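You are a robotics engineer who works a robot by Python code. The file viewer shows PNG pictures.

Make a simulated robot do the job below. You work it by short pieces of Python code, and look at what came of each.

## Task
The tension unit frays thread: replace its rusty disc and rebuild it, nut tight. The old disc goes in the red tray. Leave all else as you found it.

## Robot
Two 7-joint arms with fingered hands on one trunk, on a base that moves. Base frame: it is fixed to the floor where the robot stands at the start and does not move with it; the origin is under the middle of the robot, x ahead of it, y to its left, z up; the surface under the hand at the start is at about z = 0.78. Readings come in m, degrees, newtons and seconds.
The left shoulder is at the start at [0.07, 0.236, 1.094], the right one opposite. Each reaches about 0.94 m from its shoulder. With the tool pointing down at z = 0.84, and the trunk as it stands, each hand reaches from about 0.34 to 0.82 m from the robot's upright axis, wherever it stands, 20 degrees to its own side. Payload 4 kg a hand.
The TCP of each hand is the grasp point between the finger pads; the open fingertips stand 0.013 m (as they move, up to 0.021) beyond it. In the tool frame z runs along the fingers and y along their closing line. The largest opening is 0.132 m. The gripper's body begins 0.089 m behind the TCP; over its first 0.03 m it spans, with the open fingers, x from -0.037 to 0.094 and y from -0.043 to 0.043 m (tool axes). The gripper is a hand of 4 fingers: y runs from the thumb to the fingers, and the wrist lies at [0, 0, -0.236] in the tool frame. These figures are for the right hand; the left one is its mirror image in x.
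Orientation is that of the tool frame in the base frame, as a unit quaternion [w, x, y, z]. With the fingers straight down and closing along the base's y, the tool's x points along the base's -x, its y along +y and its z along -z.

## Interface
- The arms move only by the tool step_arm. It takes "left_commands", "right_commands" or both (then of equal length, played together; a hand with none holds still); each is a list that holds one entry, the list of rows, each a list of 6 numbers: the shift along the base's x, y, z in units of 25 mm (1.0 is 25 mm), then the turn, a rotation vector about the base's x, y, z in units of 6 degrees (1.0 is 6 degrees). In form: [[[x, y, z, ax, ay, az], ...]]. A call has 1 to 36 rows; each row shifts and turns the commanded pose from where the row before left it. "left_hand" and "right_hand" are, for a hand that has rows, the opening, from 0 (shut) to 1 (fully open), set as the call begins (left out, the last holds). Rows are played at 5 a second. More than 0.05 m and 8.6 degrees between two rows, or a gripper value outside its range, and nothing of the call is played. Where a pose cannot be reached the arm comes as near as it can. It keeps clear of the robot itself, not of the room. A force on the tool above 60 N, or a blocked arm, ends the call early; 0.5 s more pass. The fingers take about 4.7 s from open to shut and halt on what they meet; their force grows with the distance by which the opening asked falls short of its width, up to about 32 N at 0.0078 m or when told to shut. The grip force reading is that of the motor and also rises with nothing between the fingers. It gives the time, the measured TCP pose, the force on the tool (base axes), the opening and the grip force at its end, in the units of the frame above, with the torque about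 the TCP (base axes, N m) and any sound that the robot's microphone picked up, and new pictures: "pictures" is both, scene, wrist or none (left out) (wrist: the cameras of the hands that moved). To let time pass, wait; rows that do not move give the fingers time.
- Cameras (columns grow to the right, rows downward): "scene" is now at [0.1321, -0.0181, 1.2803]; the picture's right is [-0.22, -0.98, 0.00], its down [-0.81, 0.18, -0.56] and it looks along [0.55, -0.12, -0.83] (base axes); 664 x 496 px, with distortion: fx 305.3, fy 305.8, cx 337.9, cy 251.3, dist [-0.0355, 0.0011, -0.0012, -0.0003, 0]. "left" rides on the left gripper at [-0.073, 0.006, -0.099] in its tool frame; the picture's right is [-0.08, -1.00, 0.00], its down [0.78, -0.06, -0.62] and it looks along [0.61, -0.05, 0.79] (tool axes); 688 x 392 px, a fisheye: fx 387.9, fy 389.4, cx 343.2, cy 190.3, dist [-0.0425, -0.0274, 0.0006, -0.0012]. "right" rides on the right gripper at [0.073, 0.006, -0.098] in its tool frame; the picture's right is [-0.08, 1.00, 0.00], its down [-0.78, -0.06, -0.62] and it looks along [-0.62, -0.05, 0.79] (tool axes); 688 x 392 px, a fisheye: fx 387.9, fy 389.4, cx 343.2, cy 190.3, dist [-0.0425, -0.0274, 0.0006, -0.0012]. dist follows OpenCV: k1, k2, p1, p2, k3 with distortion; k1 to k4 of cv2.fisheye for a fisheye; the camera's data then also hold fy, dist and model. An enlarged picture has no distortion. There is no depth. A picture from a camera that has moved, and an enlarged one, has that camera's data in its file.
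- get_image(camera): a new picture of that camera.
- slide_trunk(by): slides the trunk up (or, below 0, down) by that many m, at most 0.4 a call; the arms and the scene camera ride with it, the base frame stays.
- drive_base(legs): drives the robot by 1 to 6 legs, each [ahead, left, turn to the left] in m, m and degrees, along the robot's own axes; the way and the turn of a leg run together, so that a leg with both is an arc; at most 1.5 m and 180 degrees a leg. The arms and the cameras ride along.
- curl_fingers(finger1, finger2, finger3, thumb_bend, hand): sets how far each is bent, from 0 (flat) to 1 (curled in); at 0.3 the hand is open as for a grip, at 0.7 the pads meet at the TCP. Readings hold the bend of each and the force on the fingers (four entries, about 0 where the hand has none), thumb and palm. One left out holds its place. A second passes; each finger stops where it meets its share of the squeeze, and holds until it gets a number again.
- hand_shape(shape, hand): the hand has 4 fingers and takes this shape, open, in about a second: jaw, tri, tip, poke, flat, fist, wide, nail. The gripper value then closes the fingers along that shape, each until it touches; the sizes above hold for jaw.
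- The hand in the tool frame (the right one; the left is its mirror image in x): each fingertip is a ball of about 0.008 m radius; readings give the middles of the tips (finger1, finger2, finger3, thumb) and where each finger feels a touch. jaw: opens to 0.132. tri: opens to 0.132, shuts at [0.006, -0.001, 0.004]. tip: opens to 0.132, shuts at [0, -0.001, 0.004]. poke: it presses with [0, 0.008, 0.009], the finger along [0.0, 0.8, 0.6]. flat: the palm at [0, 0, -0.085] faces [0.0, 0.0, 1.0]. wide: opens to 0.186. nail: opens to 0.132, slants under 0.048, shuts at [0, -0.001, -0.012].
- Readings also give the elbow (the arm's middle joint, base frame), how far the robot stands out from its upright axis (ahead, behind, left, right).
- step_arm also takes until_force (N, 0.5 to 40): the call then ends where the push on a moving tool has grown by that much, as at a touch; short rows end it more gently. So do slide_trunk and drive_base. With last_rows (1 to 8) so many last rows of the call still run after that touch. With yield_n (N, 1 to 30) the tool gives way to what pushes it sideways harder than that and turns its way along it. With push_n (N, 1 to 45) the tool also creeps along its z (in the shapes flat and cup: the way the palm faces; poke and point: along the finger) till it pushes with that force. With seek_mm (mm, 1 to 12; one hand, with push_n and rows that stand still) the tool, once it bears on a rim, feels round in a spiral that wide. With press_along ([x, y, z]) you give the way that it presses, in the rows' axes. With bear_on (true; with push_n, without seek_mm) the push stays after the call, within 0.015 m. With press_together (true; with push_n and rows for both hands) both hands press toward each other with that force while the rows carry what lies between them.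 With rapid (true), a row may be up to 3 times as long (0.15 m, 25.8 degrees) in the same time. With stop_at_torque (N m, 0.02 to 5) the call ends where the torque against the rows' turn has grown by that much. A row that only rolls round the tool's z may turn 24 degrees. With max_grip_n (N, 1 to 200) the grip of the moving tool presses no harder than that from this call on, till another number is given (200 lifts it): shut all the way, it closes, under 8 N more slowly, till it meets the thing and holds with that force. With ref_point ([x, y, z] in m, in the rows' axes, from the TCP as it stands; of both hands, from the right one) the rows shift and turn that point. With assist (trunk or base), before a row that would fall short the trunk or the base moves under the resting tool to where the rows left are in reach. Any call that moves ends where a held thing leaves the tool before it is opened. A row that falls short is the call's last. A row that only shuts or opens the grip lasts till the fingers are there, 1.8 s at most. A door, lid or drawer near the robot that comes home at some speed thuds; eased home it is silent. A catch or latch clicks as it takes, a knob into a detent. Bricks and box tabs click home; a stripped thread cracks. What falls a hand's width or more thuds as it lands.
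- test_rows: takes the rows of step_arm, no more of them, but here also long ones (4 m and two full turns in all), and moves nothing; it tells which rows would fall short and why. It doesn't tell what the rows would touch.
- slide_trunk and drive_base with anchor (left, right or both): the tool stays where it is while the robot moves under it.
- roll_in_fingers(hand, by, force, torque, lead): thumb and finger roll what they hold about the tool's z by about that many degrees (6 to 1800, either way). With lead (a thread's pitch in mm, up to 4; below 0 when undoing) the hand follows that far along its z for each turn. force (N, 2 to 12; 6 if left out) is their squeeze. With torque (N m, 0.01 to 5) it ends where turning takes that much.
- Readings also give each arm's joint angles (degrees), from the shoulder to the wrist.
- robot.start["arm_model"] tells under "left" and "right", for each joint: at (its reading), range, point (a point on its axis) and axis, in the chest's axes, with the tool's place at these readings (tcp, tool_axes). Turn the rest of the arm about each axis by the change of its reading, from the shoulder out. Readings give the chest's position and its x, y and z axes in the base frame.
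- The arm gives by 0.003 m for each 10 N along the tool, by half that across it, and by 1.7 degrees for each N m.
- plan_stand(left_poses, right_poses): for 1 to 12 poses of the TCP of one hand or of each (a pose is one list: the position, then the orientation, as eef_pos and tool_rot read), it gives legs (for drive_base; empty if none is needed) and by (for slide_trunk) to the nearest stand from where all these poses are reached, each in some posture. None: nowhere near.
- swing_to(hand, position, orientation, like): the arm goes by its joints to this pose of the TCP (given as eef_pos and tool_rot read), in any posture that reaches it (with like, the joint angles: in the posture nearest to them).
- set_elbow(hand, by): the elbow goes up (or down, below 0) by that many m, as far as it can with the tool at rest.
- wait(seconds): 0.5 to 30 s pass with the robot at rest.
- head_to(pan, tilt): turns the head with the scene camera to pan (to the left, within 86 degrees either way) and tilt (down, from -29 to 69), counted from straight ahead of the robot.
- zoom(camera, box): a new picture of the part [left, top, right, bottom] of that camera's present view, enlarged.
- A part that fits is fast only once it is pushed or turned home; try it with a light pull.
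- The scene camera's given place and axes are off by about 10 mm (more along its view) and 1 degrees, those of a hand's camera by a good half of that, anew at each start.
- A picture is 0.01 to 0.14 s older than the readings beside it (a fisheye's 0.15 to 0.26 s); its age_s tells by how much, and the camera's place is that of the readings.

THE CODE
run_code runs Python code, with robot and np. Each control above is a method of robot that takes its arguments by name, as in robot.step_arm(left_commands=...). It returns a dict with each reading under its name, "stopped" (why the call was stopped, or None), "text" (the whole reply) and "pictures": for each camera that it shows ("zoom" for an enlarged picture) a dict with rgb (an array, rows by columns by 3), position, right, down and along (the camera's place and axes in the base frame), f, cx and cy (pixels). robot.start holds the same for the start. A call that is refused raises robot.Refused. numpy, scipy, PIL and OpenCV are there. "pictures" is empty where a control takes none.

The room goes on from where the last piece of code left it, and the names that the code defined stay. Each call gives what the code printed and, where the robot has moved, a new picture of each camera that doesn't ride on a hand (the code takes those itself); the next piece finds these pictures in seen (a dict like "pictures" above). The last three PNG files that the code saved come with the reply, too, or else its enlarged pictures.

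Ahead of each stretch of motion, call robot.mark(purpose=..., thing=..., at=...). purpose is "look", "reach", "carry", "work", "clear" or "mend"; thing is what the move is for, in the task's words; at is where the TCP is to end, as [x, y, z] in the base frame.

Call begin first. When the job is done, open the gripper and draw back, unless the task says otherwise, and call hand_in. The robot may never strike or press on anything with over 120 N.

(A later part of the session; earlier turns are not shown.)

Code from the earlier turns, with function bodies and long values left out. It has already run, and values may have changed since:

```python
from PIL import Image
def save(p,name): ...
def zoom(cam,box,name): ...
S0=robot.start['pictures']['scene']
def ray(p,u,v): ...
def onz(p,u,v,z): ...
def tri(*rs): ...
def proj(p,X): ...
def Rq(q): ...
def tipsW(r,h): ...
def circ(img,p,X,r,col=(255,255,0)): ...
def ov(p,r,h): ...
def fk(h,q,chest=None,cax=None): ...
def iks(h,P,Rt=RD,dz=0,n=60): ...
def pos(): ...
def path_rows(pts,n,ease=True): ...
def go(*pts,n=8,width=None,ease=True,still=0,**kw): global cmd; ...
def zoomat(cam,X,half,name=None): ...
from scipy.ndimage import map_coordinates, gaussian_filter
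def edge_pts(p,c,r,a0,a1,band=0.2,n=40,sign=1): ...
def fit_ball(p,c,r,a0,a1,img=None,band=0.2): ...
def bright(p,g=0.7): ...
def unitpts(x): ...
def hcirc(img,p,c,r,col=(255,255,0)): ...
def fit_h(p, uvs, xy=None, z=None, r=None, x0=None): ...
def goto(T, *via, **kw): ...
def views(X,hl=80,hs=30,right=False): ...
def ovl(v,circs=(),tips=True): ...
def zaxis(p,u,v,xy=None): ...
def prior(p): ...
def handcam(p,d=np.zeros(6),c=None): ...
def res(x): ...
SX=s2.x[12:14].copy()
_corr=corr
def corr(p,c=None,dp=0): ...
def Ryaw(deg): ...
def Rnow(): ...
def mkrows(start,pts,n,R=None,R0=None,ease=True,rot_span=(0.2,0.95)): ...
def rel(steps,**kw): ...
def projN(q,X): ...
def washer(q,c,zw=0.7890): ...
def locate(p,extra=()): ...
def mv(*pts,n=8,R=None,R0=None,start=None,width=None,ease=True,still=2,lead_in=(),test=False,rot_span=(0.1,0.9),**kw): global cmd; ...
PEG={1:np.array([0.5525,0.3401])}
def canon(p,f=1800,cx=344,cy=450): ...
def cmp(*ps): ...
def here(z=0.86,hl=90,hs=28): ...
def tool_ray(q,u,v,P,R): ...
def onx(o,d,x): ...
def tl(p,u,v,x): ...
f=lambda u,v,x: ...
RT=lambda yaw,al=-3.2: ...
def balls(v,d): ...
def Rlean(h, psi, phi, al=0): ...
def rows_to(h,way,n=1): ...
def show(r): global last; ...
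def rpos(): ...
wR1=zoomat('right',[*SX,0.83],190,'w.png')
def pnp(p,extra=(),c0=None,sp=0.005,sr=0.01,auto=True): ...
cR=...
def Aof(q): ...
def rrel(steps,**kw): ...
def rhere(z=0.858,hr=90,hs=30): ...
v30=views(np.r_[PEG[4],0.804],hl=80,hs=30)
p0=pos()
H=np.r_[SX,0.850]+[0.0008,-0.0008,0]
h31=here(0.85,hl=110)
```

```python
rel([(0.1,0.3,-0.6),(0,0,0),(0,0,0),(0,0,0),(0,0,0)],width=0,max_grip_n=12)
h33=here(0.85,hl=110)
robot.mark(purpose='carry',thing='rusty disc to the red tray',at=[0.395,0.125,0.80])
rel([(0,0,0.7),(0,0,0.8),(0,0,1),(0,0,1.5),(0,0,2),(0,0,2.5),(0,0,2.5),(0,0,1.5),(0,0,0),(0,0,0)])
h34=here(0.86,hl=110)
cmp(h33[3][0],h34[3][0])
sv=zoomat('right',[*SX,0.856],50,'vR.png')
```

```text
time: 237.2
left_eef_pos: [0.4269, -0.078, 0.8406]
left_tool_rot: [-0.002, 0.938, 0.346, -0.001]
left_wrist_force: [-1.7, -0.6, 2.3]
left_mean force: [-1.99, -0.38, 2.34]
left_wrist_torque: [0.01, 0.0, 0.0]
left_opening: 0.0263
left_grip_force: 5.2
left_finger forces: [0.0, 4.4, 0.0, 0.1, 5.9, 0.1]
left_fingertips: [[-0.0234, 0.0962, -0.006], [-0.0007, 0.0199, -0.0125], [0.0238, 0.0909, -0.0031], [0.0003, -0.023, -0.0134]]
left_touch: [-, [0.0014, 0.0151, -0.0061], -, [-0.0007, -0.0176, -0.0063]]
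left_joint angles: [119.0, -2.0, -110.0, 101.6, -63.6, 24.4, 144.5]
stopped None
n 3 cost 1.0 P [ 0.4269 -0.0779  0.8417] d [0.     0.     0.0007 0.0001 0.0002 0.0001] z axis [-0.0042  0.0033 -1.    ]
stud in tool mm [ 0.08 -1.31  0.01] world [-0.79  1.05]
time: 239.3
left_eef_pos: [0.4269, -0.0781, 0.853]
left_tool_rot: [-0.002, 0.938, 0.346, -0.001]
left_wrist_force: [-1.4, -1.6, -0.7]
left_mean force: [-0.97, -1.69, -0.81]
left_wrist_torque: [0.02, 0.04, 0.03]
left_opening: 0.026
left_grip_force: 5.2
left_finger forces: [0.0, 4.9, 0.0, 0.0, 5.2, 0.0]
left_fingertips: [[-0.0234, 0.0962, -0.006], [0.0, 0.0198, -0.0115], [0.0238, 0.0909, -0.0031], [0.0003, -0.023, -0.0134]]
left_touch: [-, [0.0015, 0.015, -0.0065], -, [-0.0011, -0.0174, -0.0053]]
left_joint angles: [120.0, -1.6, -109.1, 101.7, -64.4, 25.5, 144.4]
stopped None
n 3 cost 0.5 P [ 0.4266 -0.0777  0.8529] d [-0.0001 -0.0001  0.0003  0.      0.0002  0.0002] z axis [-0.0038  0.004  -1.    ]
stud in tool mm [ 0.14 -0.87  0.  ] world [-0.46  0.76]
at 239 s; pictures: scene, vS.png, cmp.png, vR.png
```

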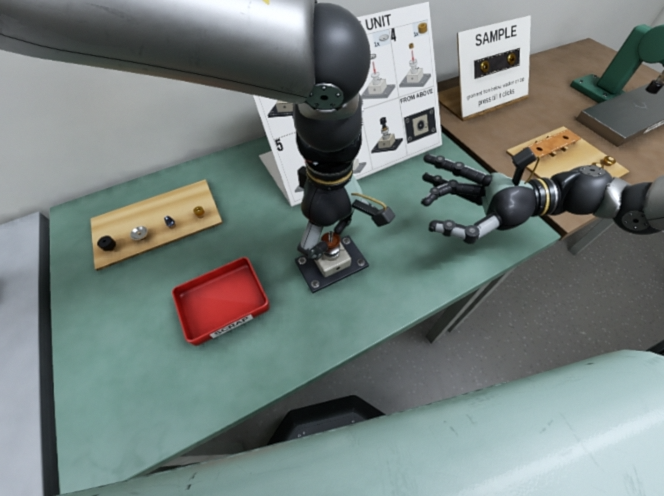

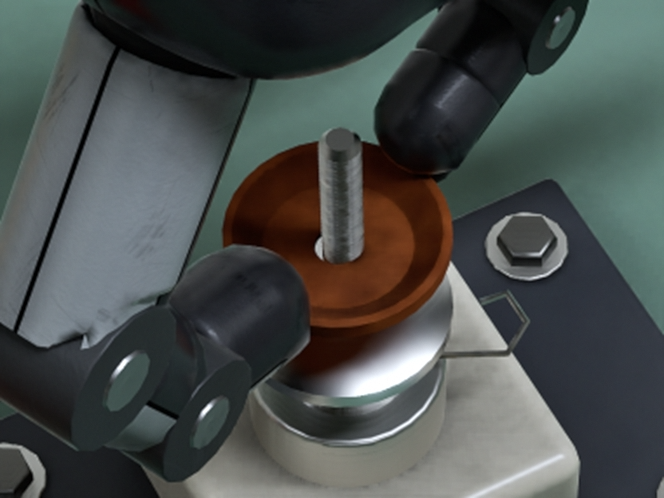

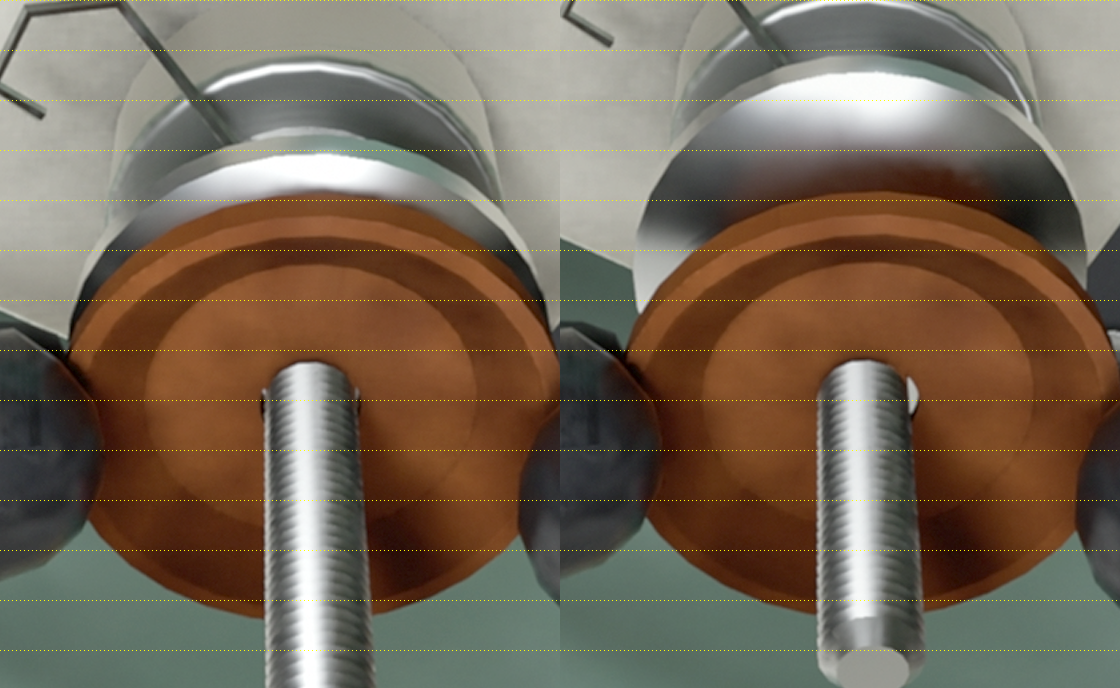

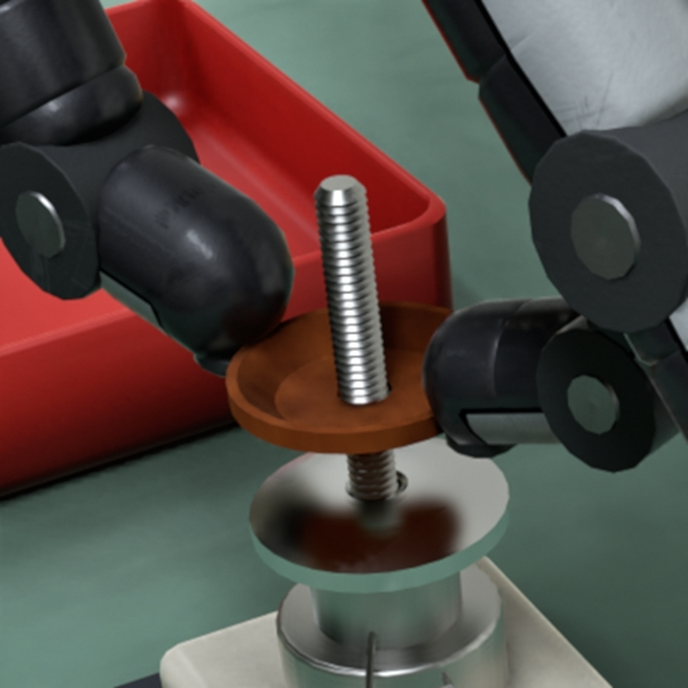

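```python
aw=_corr(wR1,cR); S0c=corr(S0)
TC=[tri(ray(aw,*a_),ray(S0c,*b_)) for a_,b_ in (((228,31),(174,290)),((326,114),(248,258)),((128,190),(270,305)),((73,80),(190,342)))]
print(TC); TC=np.array([t[0] for t in TC]); TRAY=TC.mean(0); e=(TC[1]-TC[0]+TC[2]-TC[3])/2; az=np.degrees(np.arctan2(e[1],e[0]))%360; print(TRAY,az,np.linalg.norm(e))
assert abs(TRAY[0]-0.392)<0.008 and abs(TRAY[1]-0.125)<0.008
p0=h34[2]['P']; H=np.r_[TRAY[:2],0.796]; YT=az-90
mv(p0+[0,0.01,0.06],H+[0,0,0.09],H+[0,0,0.04],H,start=p0,lead_in=[(-0.2,-0.4,2),(0,-0.1,4),(0,-0.1,5),(0,-0.1,5),(0,-0.1,5),(0,-0.1,5),(0,-0.1,5),(0,0,5)],n=18,R=Ryaw(YT),R0=Ryaw(220),test=True,still=1)
v35=views(np.r_[TRAY[:2],0.80],hl=220,hs=70)
```

```text
[(array([0.4194, 0.2056, 0.806 ]), [0.00024737065652820405, 0.00024737065652820925]), (array([0.457 , 0.0751, 0.8095]), [0.0017805095999495933, 0.001780509599949504]), (array([0.3569, 0.0465, 0.8075]), [0.0022287666079702285, 0.0022287666079702567]), (array([0.3196, 0.1751, 0.8067]), [0.0004091191872206928, 0.0004091191872206241])]
[0.3882 0.1256 0.8074] 286.1217372349257 0.13490599788994742
time: 245.0
left_eef_pos: [0.3879, 0.125, 0.7963]
left_tool_rot: [-0.002, 0.99, 0.143, -0.001]
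left_wrist_force: [1.6, -0.9, -0.7]
left_wrist_torque: [-0.01, -0.01, -0.01]
left_opening: 0.0251
left_grip_force: 5.1
left_finger forces: [0.1, 5.0, 0.0, 0.0, 6.2, 0.0]
left_fingertips: [[-0.0229, 0.0947, -0.005], [0.0, 0.0198, -0.0115], [0.0227, 0.0919, -0.0038], [0.0003, -0.023, -0.0134]]
left_touch: [-, [0.0014, 0.0149, -0.0052], -, [-0.0013, -0.0163, -0.0051]]
left_joint angles: [119.1, 29.1, -120.2, 131.3, -62.5, 9.4, 114.2]
stopped None aim [0.3882 0.1256 0.796 ]
at 245 s; pictures: scene, vL.png, vS.png
```

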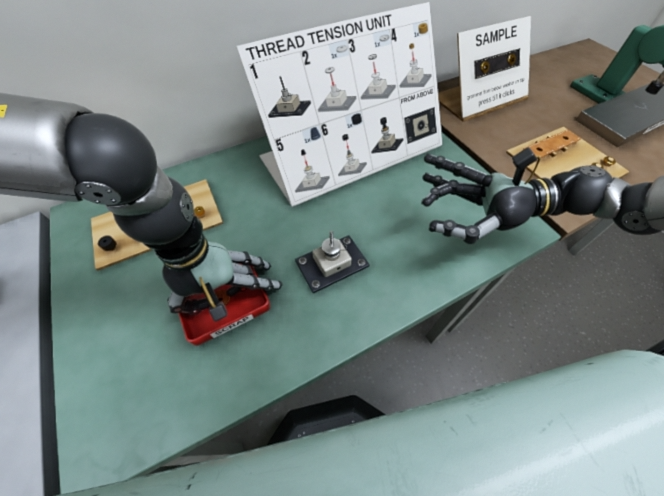

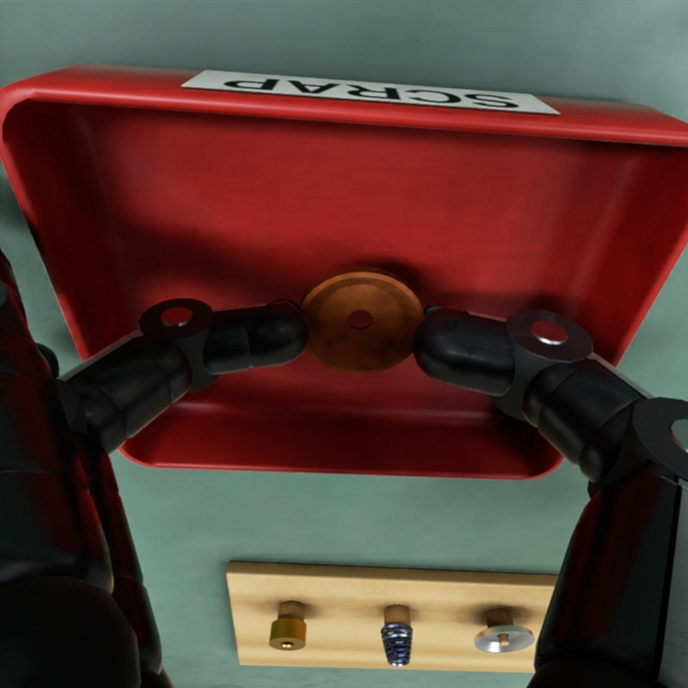

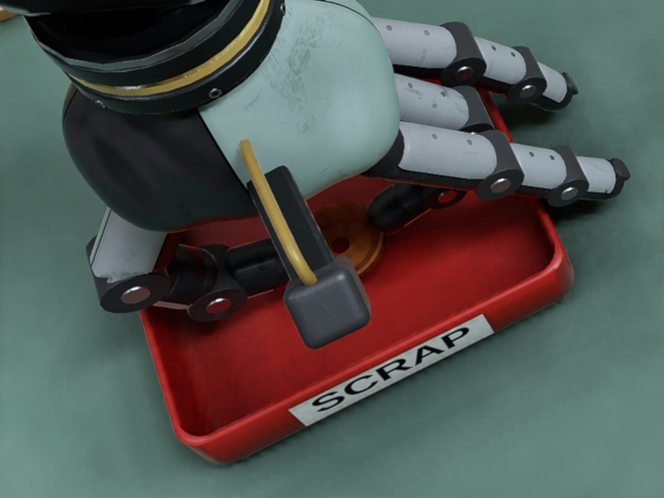

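```python
rel([(0,0,-3),(0,0,-2.5),(0,0,-1.5)],until_force=2.5)
robot.mark(purpose='clear',thing='rusty disc',at=[float(TRAY[0]),float(TRAY[1]),0.835])
mv(pos()+[0,0,0.045],n=5,lead_in=[(0,0,0),(0,0,0),(0,0,0)],width=0.038,still=0)
robot.mark(purpose='reach',thing='new disc',at=[float(PEG[2][0]),float(PEG[2][1]),0.796])
p0=pos(); H=np.r_[PEG[2],0.806]+[0.0005,0.0005,0.001]
mv(p0+[0.02,0.02,0.03],H+[0.0,0.0,0.06],H+[0,0,0.03],H,n=18,R=Ryaw(255),R0=Ryaw(YT),test=True)
v36=views(np.r_[PEG[2],0.803],hl=110,hs=30)
print(corr(v36[0])['P'])
```

```text
time: 245.8
left_eef_pos: [0.388, 0.1268, 0.7901]
left_tool_rot: [-0.002, 0.99, 0.143, -0.001]
left_wrist_force: [0.2, -0.3, 0.0]
left_wrist_torque: [0.03, 0.03, 0.01]
left_opening: 0.0251
left_grip_force: 5.0
left_finger forces: [0.0, 5.1, 0.0, 0.0, 6.3, 0.0]
left_fingertips: [[-0.0229, 0.0947, -0.005], [0.0, 0.0198, -0.0115], [0.0227, 0.0919, -0.0038], [0.0003, -0.023, -0.0134]]
left_touch: [-, [0.0012, 0.0153, -0.0059], -, [-0.0001, -0.0167, -0.0045]]
left_joint angles: [118.2, 29.0, -120.6, 131.2, -62.3, 8.3, 113.9]
stopped None
time: 248.8
left_eef_pos: [0.3885, 0.1249, 0.8344]
left_tool_rot: [-0.001, 0.99, 0.143, 0.0]
left_wrist_force: [0.4, 0.4, 0.6]
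left_wrist_torque: [-0.01, -0.05, -0.01]
left_opening: 0.0376
left_grip_force: 0.0
left_finger forces: [0.0, 0.0, 0.1, 0.1, 0.0, 0.0]
left_fingertips: [[-0.0228, 0.1021, -0.0121], [0.0002, 0.0273, -0.0111], [0.0225, 0.1023, -0.0121], [-0.0003, -0.0297, -0.0129]]
left_joint angles: [123.3, 30.7, -116.5, 132.3, -65.0, 15.4, 114.7]
stopped None aim [0.388  0.1268 0.8351]
time: 252.9
left_eef_pos: [0.5667, 0.2823, 0.8072]
left_tool_rot: [0.0, 0.792, 0.611, -0.001]
left_wrist_force: [0.5, -0.4, -0.5]
left_mean force: [-0.12, 0.04, 0.29]
left_wrist_torque: [-0.02, -0.01, -0.01]
left_opening: 0.0376
left_grip_force: 0.1
left_finger forces: [0.1, 0.0, 0.0, 0.1, 0.0, 0.0]
left_fingertips: [[-0.0228, 0.1021, -0.0121], [0.0002, 0.0273, -0.0111], [0.0225, 0.1023, -0.0121], [-0.0003, -0.0297, -0.0129]]
left_joint angles: [116.8, 38.8, -128.0, 94.0, -68.2, 19.2, 127.1]
stopped None aim [0.5677 0.2824 0.807 ]
[0.5668 0.2835 0.8069]
at 253 s; pictures: scene, vL.png, vS.png
```

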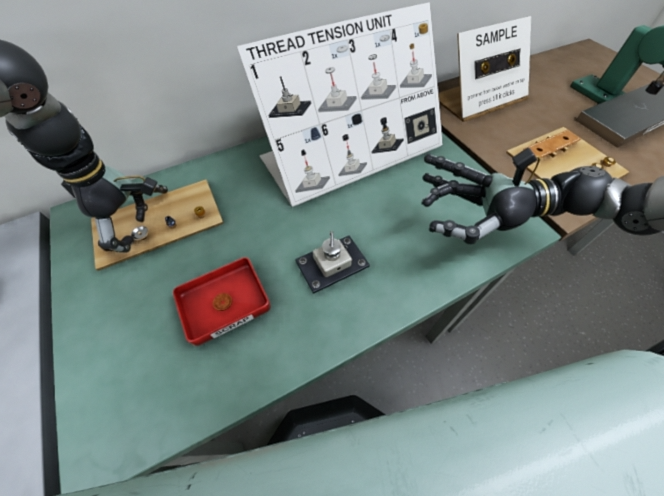

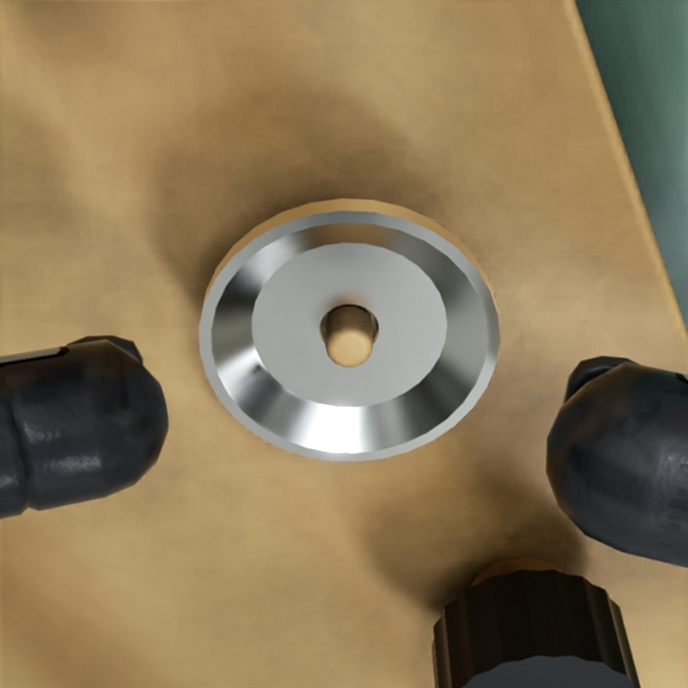

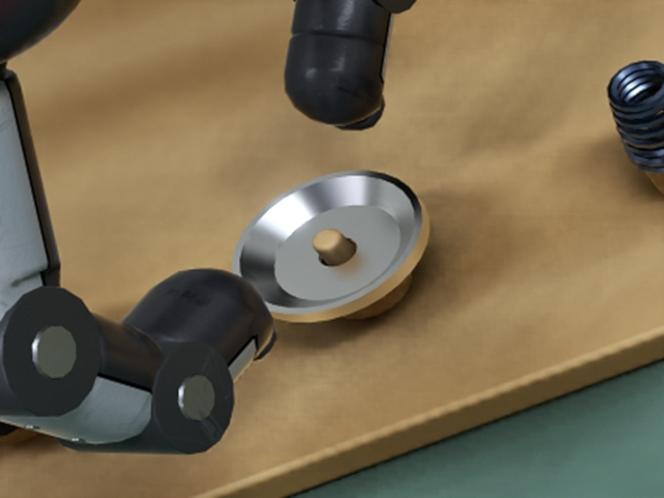

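```python
def ring_edges(q,c,r,azs,band=0.0006):
    g=gaussian_filter(np.array(q['rgb'],float),(0.8,0.8,0)); E=[]
    for a_ in np.radians(azs):
        s_=np.linspace(r-band,r+band,41); X=np.c_[c[0]+s_*np.cos(a_),c[1]+s_*np.sin(a_),np.full(41,c[2])]; u,v=projN(q,X)
        val=np.array([map_coordinates(g[:,:,k],[v,u],order=1) for k in range(3)]); d=gaussian_filter(np.abs(np.gradient(val,axis=1)).sum(0),1); i=np.argmax(d); E.append((u[i],v[i]))
    return E
a0=handcam(h31[3][0],h31[1]); c0=fit_h(a0,[(202,315),(505,315),(353,183),(318,424),(395,424)],z=0.848)[0]
azr=np.r_[95:115:4,140:165:4,198:265:4]
c0,e=fit_h(a0,ring_edges(a0,c0,c0[3],220+azr)+ring_edges(a0,c0,c0[3],220-azr),z=0.848); print('old',c0,e)
a=corr(v36[0]); c1=fit_h(a,[(199,338),(499,338),(349,211),(349,461)],z=0.8025)[0]; print(c1)
E=ring_edges(a,c1,c1[3],np.arange(0,360,6)); c1,e=fit_h(a,E,r=c0[3],x0=c1); print('new',c1,e,'rel mm',(c1[:3]-a['P'])*1000)
for z in (0.802,0.803): print(fit_h(a,E,z=z))
print('pin',onz(a,349,347,0.8037))
b=corr(v36[1]); print('scene pin',onz(b,327,240,0.803),fit_h(b,[(233,268),(423,210),(365,170),(285,313)],z=0.802))
```

```text
old [ 0.4271 -0.076   0.848   0.0167] 0.79
[0.5678 0.2834 0.8025 0.0168]
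new [0.5678 0.2829 0.8031 0.0167] 0.37 rel mm [ 0.9324 -0.5248 -3.8179]
(array([0.5679, 0.2837, 0.802 , 0.0169]), np.float64(0.38))
(array([0.5678, 0.283 , 0.803 , 0.0167]), np.float64(0.37))
pin [0.5677 0.2827 0.8037]
scene pin [0.5673 0.2836 0.803 ] (array([0.5679, 0.2839, 0.802 , 0.0166]), np.float64(0.0))
at 253 s; pictures: none, as the robot has not moved
```

```python
rel([(0.6,-0.3,-2),(0.7,-0.3,-3.5),(0.3,-0.1,-3.3),(0,0,-2),(0,0,0),(0,0,0)])
def disc_rel(v,guess,azs=np.arange(0,360,6),z=None):
    a=corr(v); c=np.r_[guess,0.0167]
    for band in (0.0012,0.0006):
        E=ring_edges(a,c,0.0167,azs,band); c,e=fit_h(a,E,r=0.0167,z=z,x0=c)
    print('disc',c,e,'tool mm',(a['R'].T@(c[:3]-a['P'])*1000).round(2)); return c
v37=views(np.r_[PEG[2],0.803],hl=110,hs=30)
a=corr(v37[0]); print(a['P'])
cmp(h33[3][0],v37[0])
```

```text
time: 254.2
left_eef_pos: [0.5696, 0.282, 0.796]
left_tool_rot: [0.0, 0.792, 0.61, -0.001]
left_wrist_force: [0.0, 0.4, 0.4]
left_mean force: [-0.23, -0.17, 0.43]
left_wrist_torque: [0.0, 0.02, 0.03]
left_opening: 0.0376
left_grip_force: 0.1
left_finger forces: [0.1, 0.0, 0.1, 0.0, 0.0, 0.0]
left_fingertips: [[-0.0228, 0.1021, -0.0121], [0.0002, 0.0273, -0.0111], [0.0225, 0.1023, -0.0121], [-0.0003, -0.0297, -0.0129]]
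left_joint angles: [115.6, 38.5, -128.0, 93.3, -67.4, 18.6, 127.1]
stopped None
[0.5697 0.2827 0.7961]
at 254 s; pictures: scene, vL.png, vS.png, cmp.png
```

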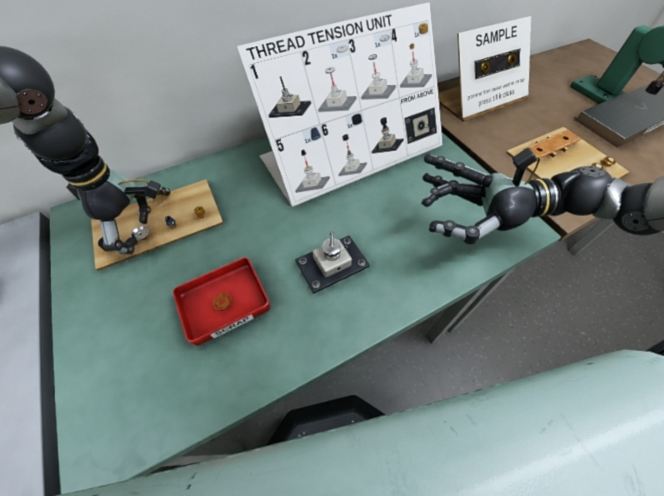

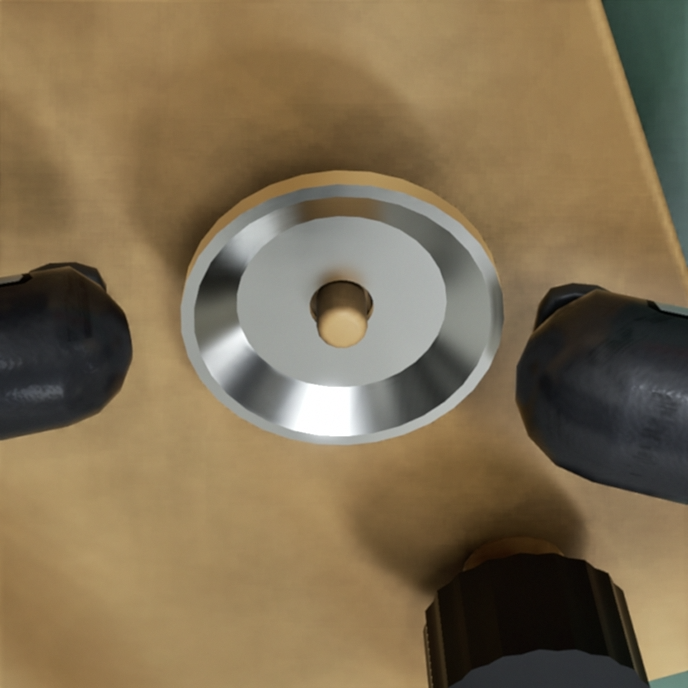

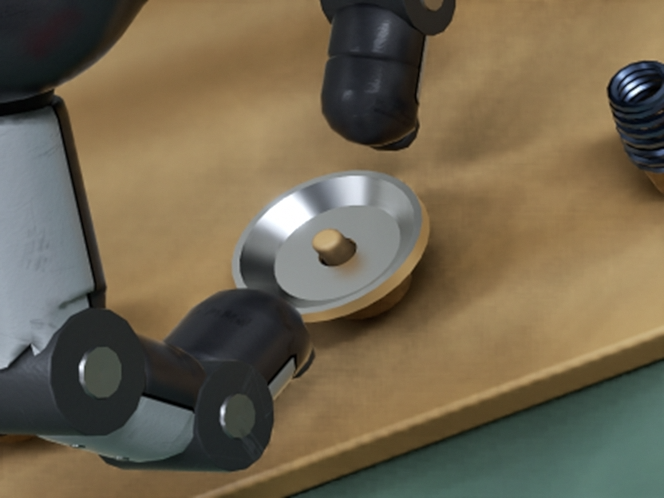

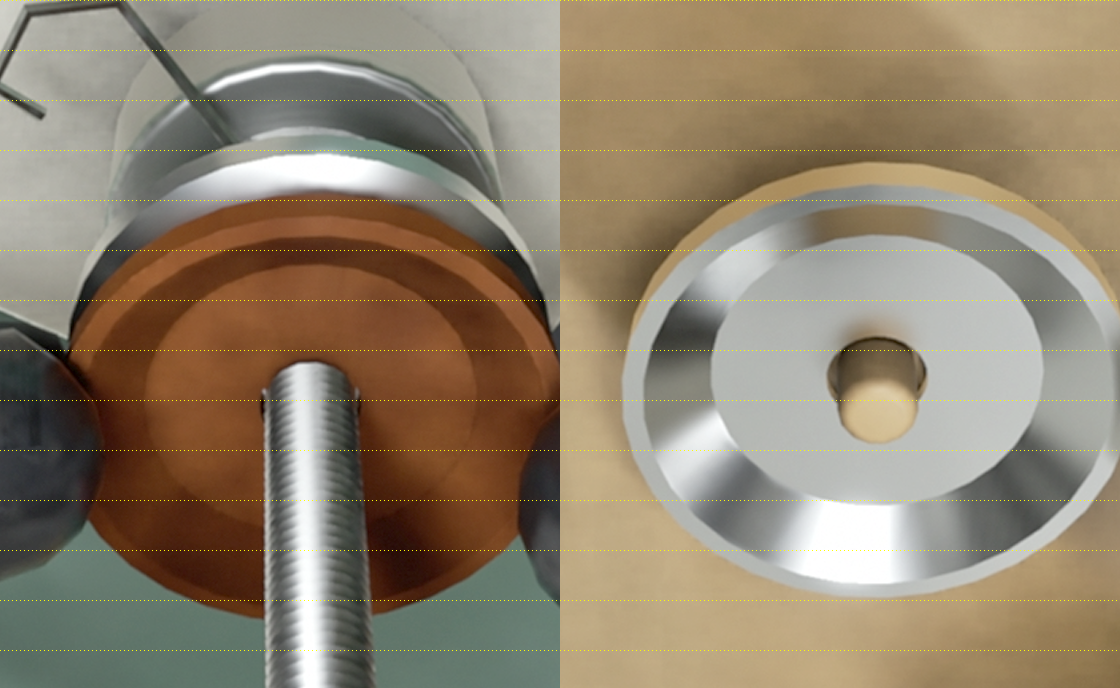

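```python
def local_scene(vL,vS,ball_uv,ball_r,a0=60,a1=200):
    a=corr(vL); im=bright(vL); X=a['P']+a['R']@np.array(vL['r']['left_fingertips'][1])
    fb=fit_ball(a,proj(a,X),0.008*vL['f']/np.linalg.norm(X-a['position']),-35,85,im,0.17)
    W=a['P']+a['R']@onx(*tool_ray(a,fb[0],fb[1],a['P'],a['R']),0)
    b=corr(vS); im2=bright(vS); fs=fit_ball(b,ball_uv,ball_r,a0,a1,im2,0.2); o,d=ray(b,*fs[:2]); dp=(W-o)-d*((W-o)@d)
    print('ball',W,np.sin(fb[2])*np.linalg.norm(W-a['position']),np.sin(fs[2])*np.linalg.norm(W-o),'dp',dp)
    Image.fromarray(np.hstack([im,np.pad(im2,((0,190),(0,0),(0,0)))])).save('i1.png'); return a,_corr(vS,dp=dp)
a,b=local_scene(v37[0],v37[1],(368,98),47,90,200)
X,e=tri(ray(a,342,327),ray(b,327,240)); print('pin',X,e,a['R'].T@(X-a['P'])*1000)
X,e=tri(ray(a,342,303),ray(b,337.5,252)); print('hole',X,e,a['R'].T@(X-a['P'])*1000)
def floorfit(q,z,azs):
    c=np.r_[onz(q,*proj(q,q['P']+q['R']@[0,-0.0013,-0.003]),z),0.0111]; c[:2]=z_xy
    for band in (0.0009,0.0005):
        E=ring_edges(q,c,0.0111,azs,band); c,e=fit_h(q,E,r=0.0111,x0=c)
    print(c,e,'tool',q['R'].T@(c[:3]-q['P'])*1000)
z_xy=X[:2]; floorfit(a,X[2],np.arange(0,360,4))
q0=handcam(h33[3][0],h33[1]); z_xy=SX; floorfit(q0,0.845,220+np.arange(-150,150,4))
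```

```text
ball [0.5961 0.2758 0.8074] 0.007884497715238605 0.008253069433740236 dp [ 0.0005 -0.0008  0.    ]
pin [0.568  0.2827 0.8025] [0.00024628788458204366, 0.00024628788458209896] [-0.4277 -1.6725 -6.4   ]
hole [0.5679 0.2826 0.7989] [0.0004236879318005556, 0.0004236879318006637] [-0.6083 -1.7514 -2.7371]
[0.5681 0.2829 0.7982 0.0111] 0.36 tool [-0.2382 -1.6621 -2.1082]
[ 0.4269 -0.0762  0.845   0.0111] 0.36 tool [ 1.1202 -1.3482 -3.2533]
at 254 s; pictures: i1.png
```

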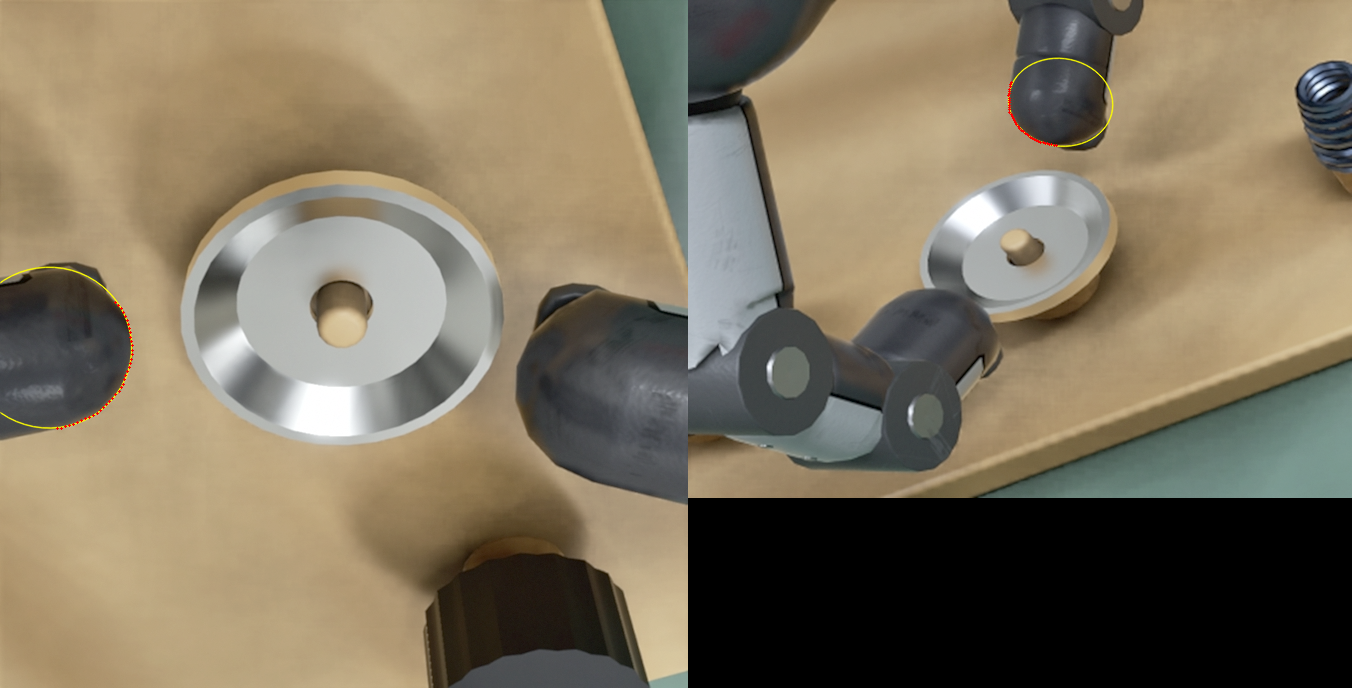

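```python
rel([(-0.4,0.1,-1.4),(0,0,0)])
rel([(0,0,0)]*4,width=0,max_grip_n=6)
v38=views(np.r_[PEG[2],0.803],hl=110,hs=30)
robot.mark(purpose='carry',thing='new disc onto the stud',at=[float(SX[0]),float(SX[1]),0.842])
rel([(0,0,0.8),(0,0,1),(0,0,1.5),(0,0,1.5),(0,0,0)])
v39=views(np.r_[PEG[2],0.806],hl=110,hs=30)
cmp(h34[3][0],v38[0],v39[0])
```

```text
time: 254.8
left_eef_pos: [0.5681, 0.2832, 0.7947]
left_tool_rot: [0.0, 0.792, 0.61, -0.001]
left_wrist_force: [0.4, 0.1, 0.4]
left_wrist_torque: [-0.02, -0.01, 0.03]
left_opening: 0.0376
left_grip_force: 0.0
left_finger forces: [0.0, 0.0, 0.0, 0.1, 0.1, 0.1]
left_fingertips: [[-0.0228, 0.1021, -0.0121], [0.0002, 0.0273, -0.0111], [0.0225, 0.1023, -0.0121], [-0.0003, -0.0297, -0.0129]]
left_joint angles: [115.4, 38.7, -128.0, 93.6, -67.3, 18.3, 127.3]
stopped None
time: 256.7
left_eef_pos: [0.5695, 0.2823, 0.7953]
left_tool_rot: [0.0, 0.792, 0.611, -0.001]
left_wrist_force: [0.7, 0.5, 2.3]
left_mean force: [0.14, 0.25, 1.33]
left_wrist_torque: [-0.03, -0.09, 0.0]
left_opening: 0.0264
left_grip_force: 5.7
left_finger forces: [0.5, 4.2, 0.7, 0.0, 5.1, 0.0]
left_fingertips: [[-0.0237, 0.0845, 0.001], [-0.0006, 0.0197, -0.0114], [0.0233, 0.0849, 0.001], [-0.0001, -0.025, -0.0121]]
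left_touch: [[-0.0231, 0.085, 0.0077], [-0.001, 0.0152, -0.0103], [0.0232, 0.0844, 0.0079], [-0.0005, -0.0184, -0.0054]]
left_joint angles: [115.5, 38.6, -127.9, 93.6, -67.4, 18.4, 127.2]
stopped None
time: 257.9
left_eef_pos: [0.5681, 0.2835, 0.8003]
left_tool_rot: [0.0, 0.792, 0.61, -0.001]
left_wrist_force: [-0.8, 0.0, -0.1]
left_wrist_torque: [-0.03, 0.03, 0.0]
left_opening: 0.0255
left_grip_force: 5.0
left_finger forces: [0.0, 5.1, 0.0, 0.0, 3.7, 0.1]
left_fingertips: [[-0.0225, 0.0846, 0.0012], [-0.0006, 0.0197, -0.0114], [0.0223, 0.084, 0.0004], [-0.0001, -0.0227, -0.0133]]
left_touch: [-, [-0.0016, 0.0167, -0.0048], -, [0.0, -0.0174, -0.0039]]
left_joint angles: [116.0, 38.9, -127.8, 93.7, -67.9, 18.7, 127.1]
stopped None
at 258 s; pictures: scene, vL.png, vS.png, cmp.png
```

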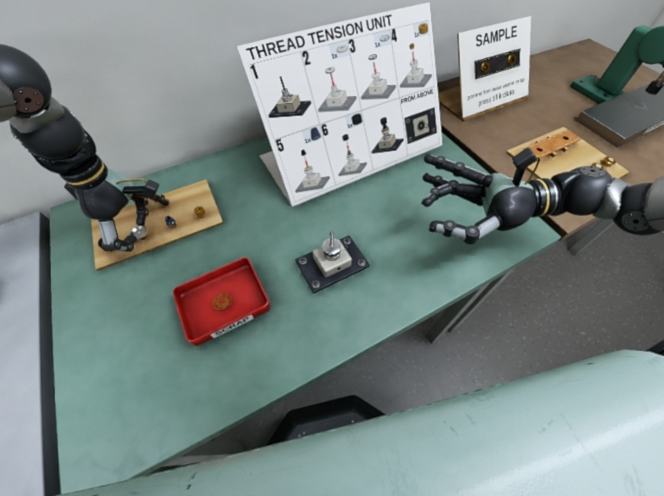

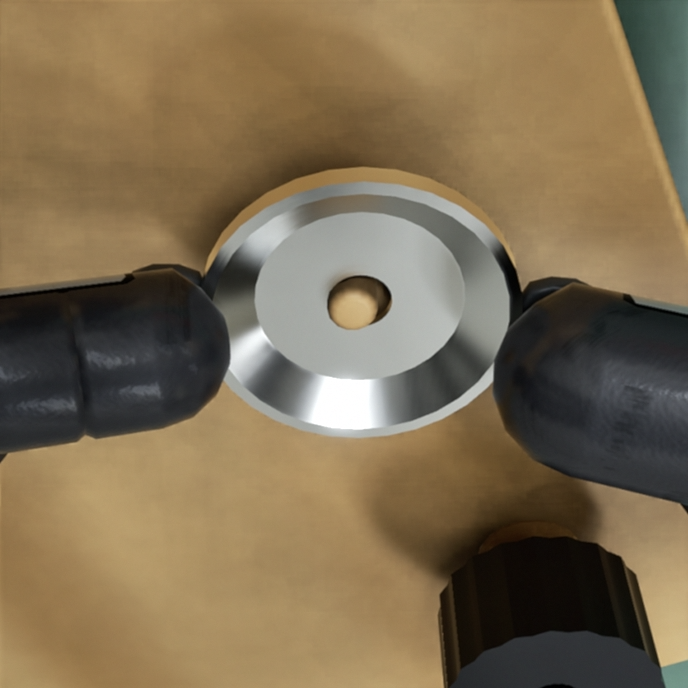

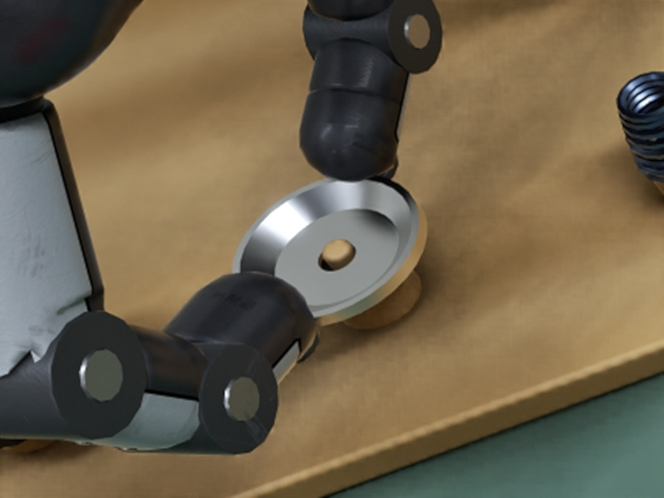

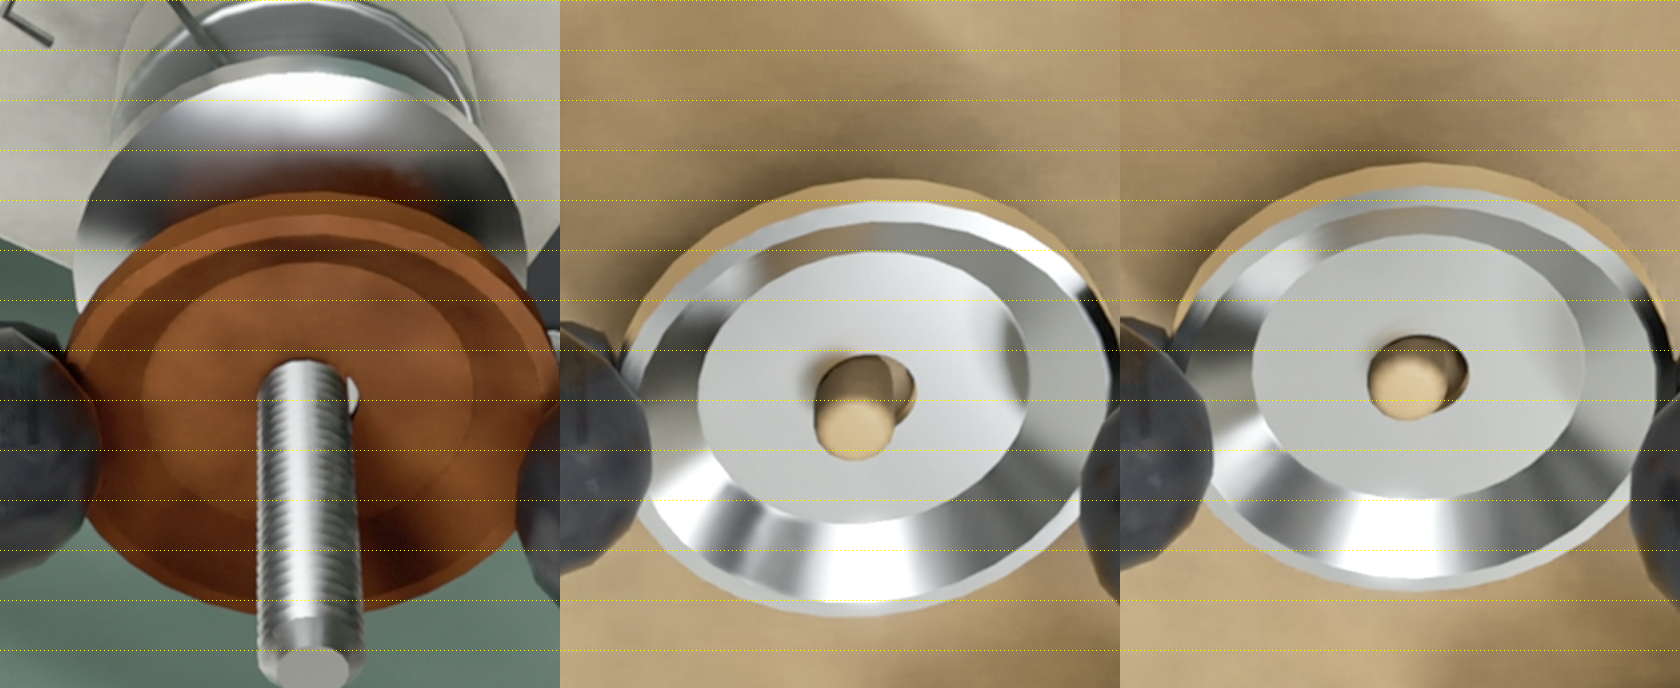

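```python
rel([(0,0,2),(0,0,3),(0,0,3),(0,0,0)])
v40=views(np.r_[PEG[2],0.814],hl=110,hs=30)
cmp(v35[0],v39[0],v40[0])
```

```text
time: 258.9
left_eef_pos: [0.5676, 0.2825, 0.8075]
left_tool_rot: [0.0, 0.792, 0.61, -0.001]
left_wrist_force: [0.1, -0.4, -0.2]
left_wrist_torque: [0.02, 0.02, 0.01]
left_opening: 0.0255
left_grip_force: 5.2
left_finger forces: [0.0, 5.0, 0.1, 0.1, 3.7, 0.0]
left_fingertips: [[-0.0225, 0.0846, 0.0012], [-0.0006, 0.0197, -0.0114], [0.0223, 0.084, 0.0004], [-0.0001, -0.0227, -0.0133]]
left_touch: [-, [-0.0016, 0.0159, -0.005], -, [0.0004, -0.017, -0.0039]]
left_joint angles: [116.7, 38.9, -127.4, 93.8, -68.7, 19.2, 127.1]
stopped None
at 259 s; pictures: scene, vL.png, vS.png, cmp.png
```

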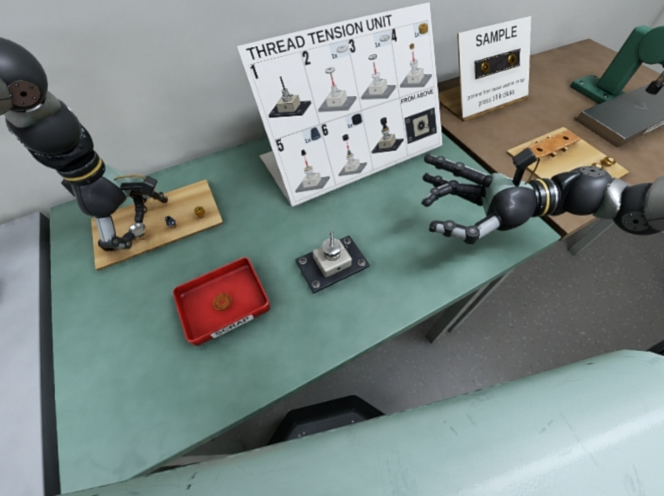

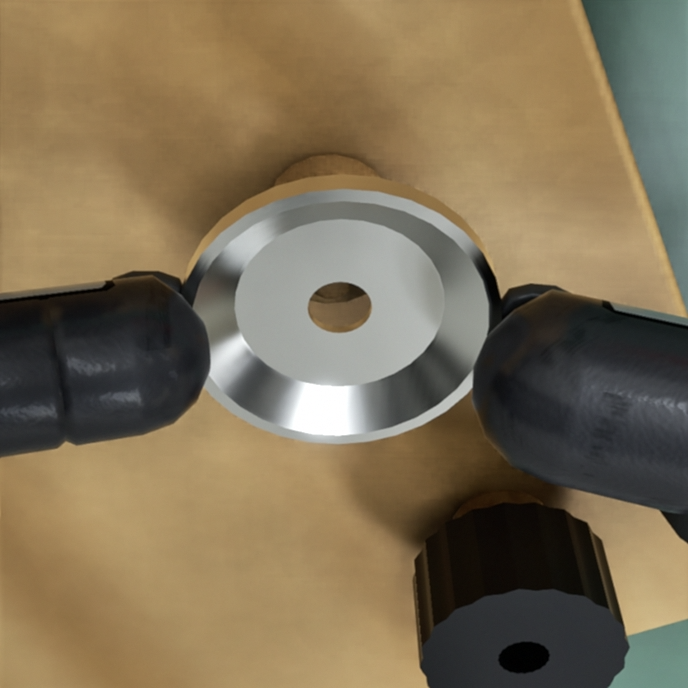

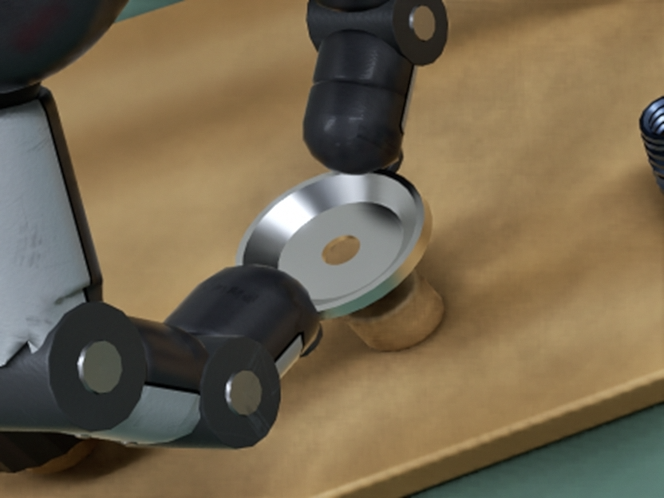

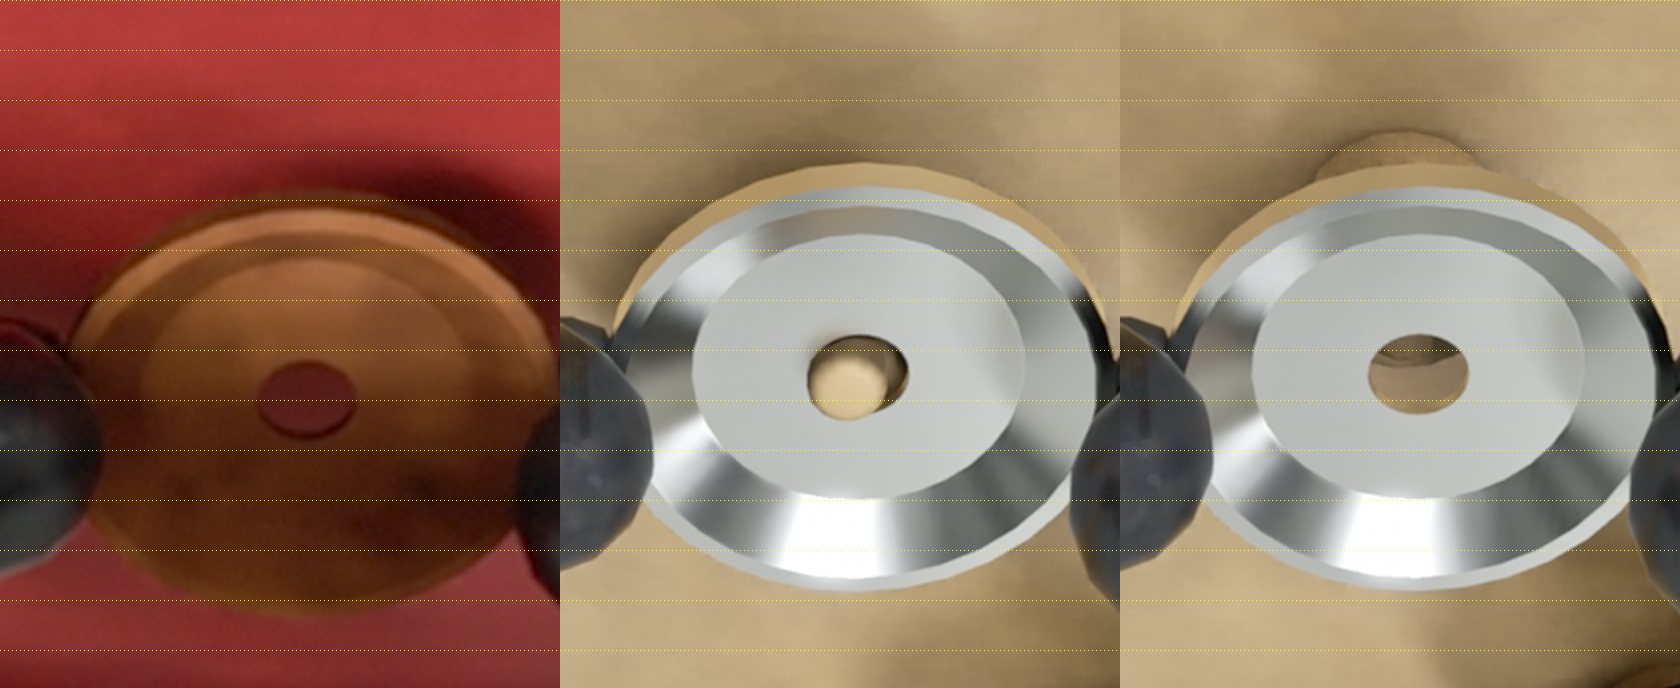

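```python
p0=corr(v40[0])['P']; H=np.r_[SX,0.889]+[0.0008,-0.0008,0]
mv(p0+[0,0,0.04],p0+[-0.03,-0.08,0.125],H+[0.0,0.0,0.05],H+[0,0,0.025],H,start=p0,n=26,R=Ryaw(220),R0=Ryaw(255),test=True,still=3)
h41=here(0.888,hl=110)
sv=zoomat('right',[*SX,0.88],55,'vR.png')
```

```text
time: 264.8
left_eef_pos: [0.427, -0.0796, 0.8893]
left_tool_rot: [0.0, 0.939, 0.345, 0.0]
left_wrist_force: [-0.3, -0.1, -1.1]
left_mean force: [0.22, -0.15, -0.14]
left_wrist_torque: [-0.02, 0.0, -0.01]
left_opening: 0.0255
left_grip_force: 4.9
left_finger forces: [0.0, 4.0, 0.0, 0.0, 3.7, 0.0]
left_fingertips: [[-0.0225, 0.0846, 0.0012], [-0.0006, 0.0197, -0.0114], [0.0223, 0.084, 0.0004], [-0.0001, -0.0227, -0.0133]]
left_touch: [-, [-0.0019, 0.0157, -0.0047], -, [0.001, -0.0173, -0.0045]]
left_joint angles: [123.4, -0.7, -106.6, 101.3, -66.3, 29.3, 143.5]
stopped None aim [ 0.4269 -0.0777  0.889 ]
n 3 cost 0.5 P [ 0.4269 -0.0787  0.8893] d [-0.0001  0.0003  0.0002  0.0002  0.0001  0.0004] z axis [ 0.0006 -0.0009 -1.    ]
stud in tool mm [ 0.57 -1.9  -0.  ] world [-0.79  1.82]
at 265 s; pictures: scene, vL.png, vS.png, vR.png
```

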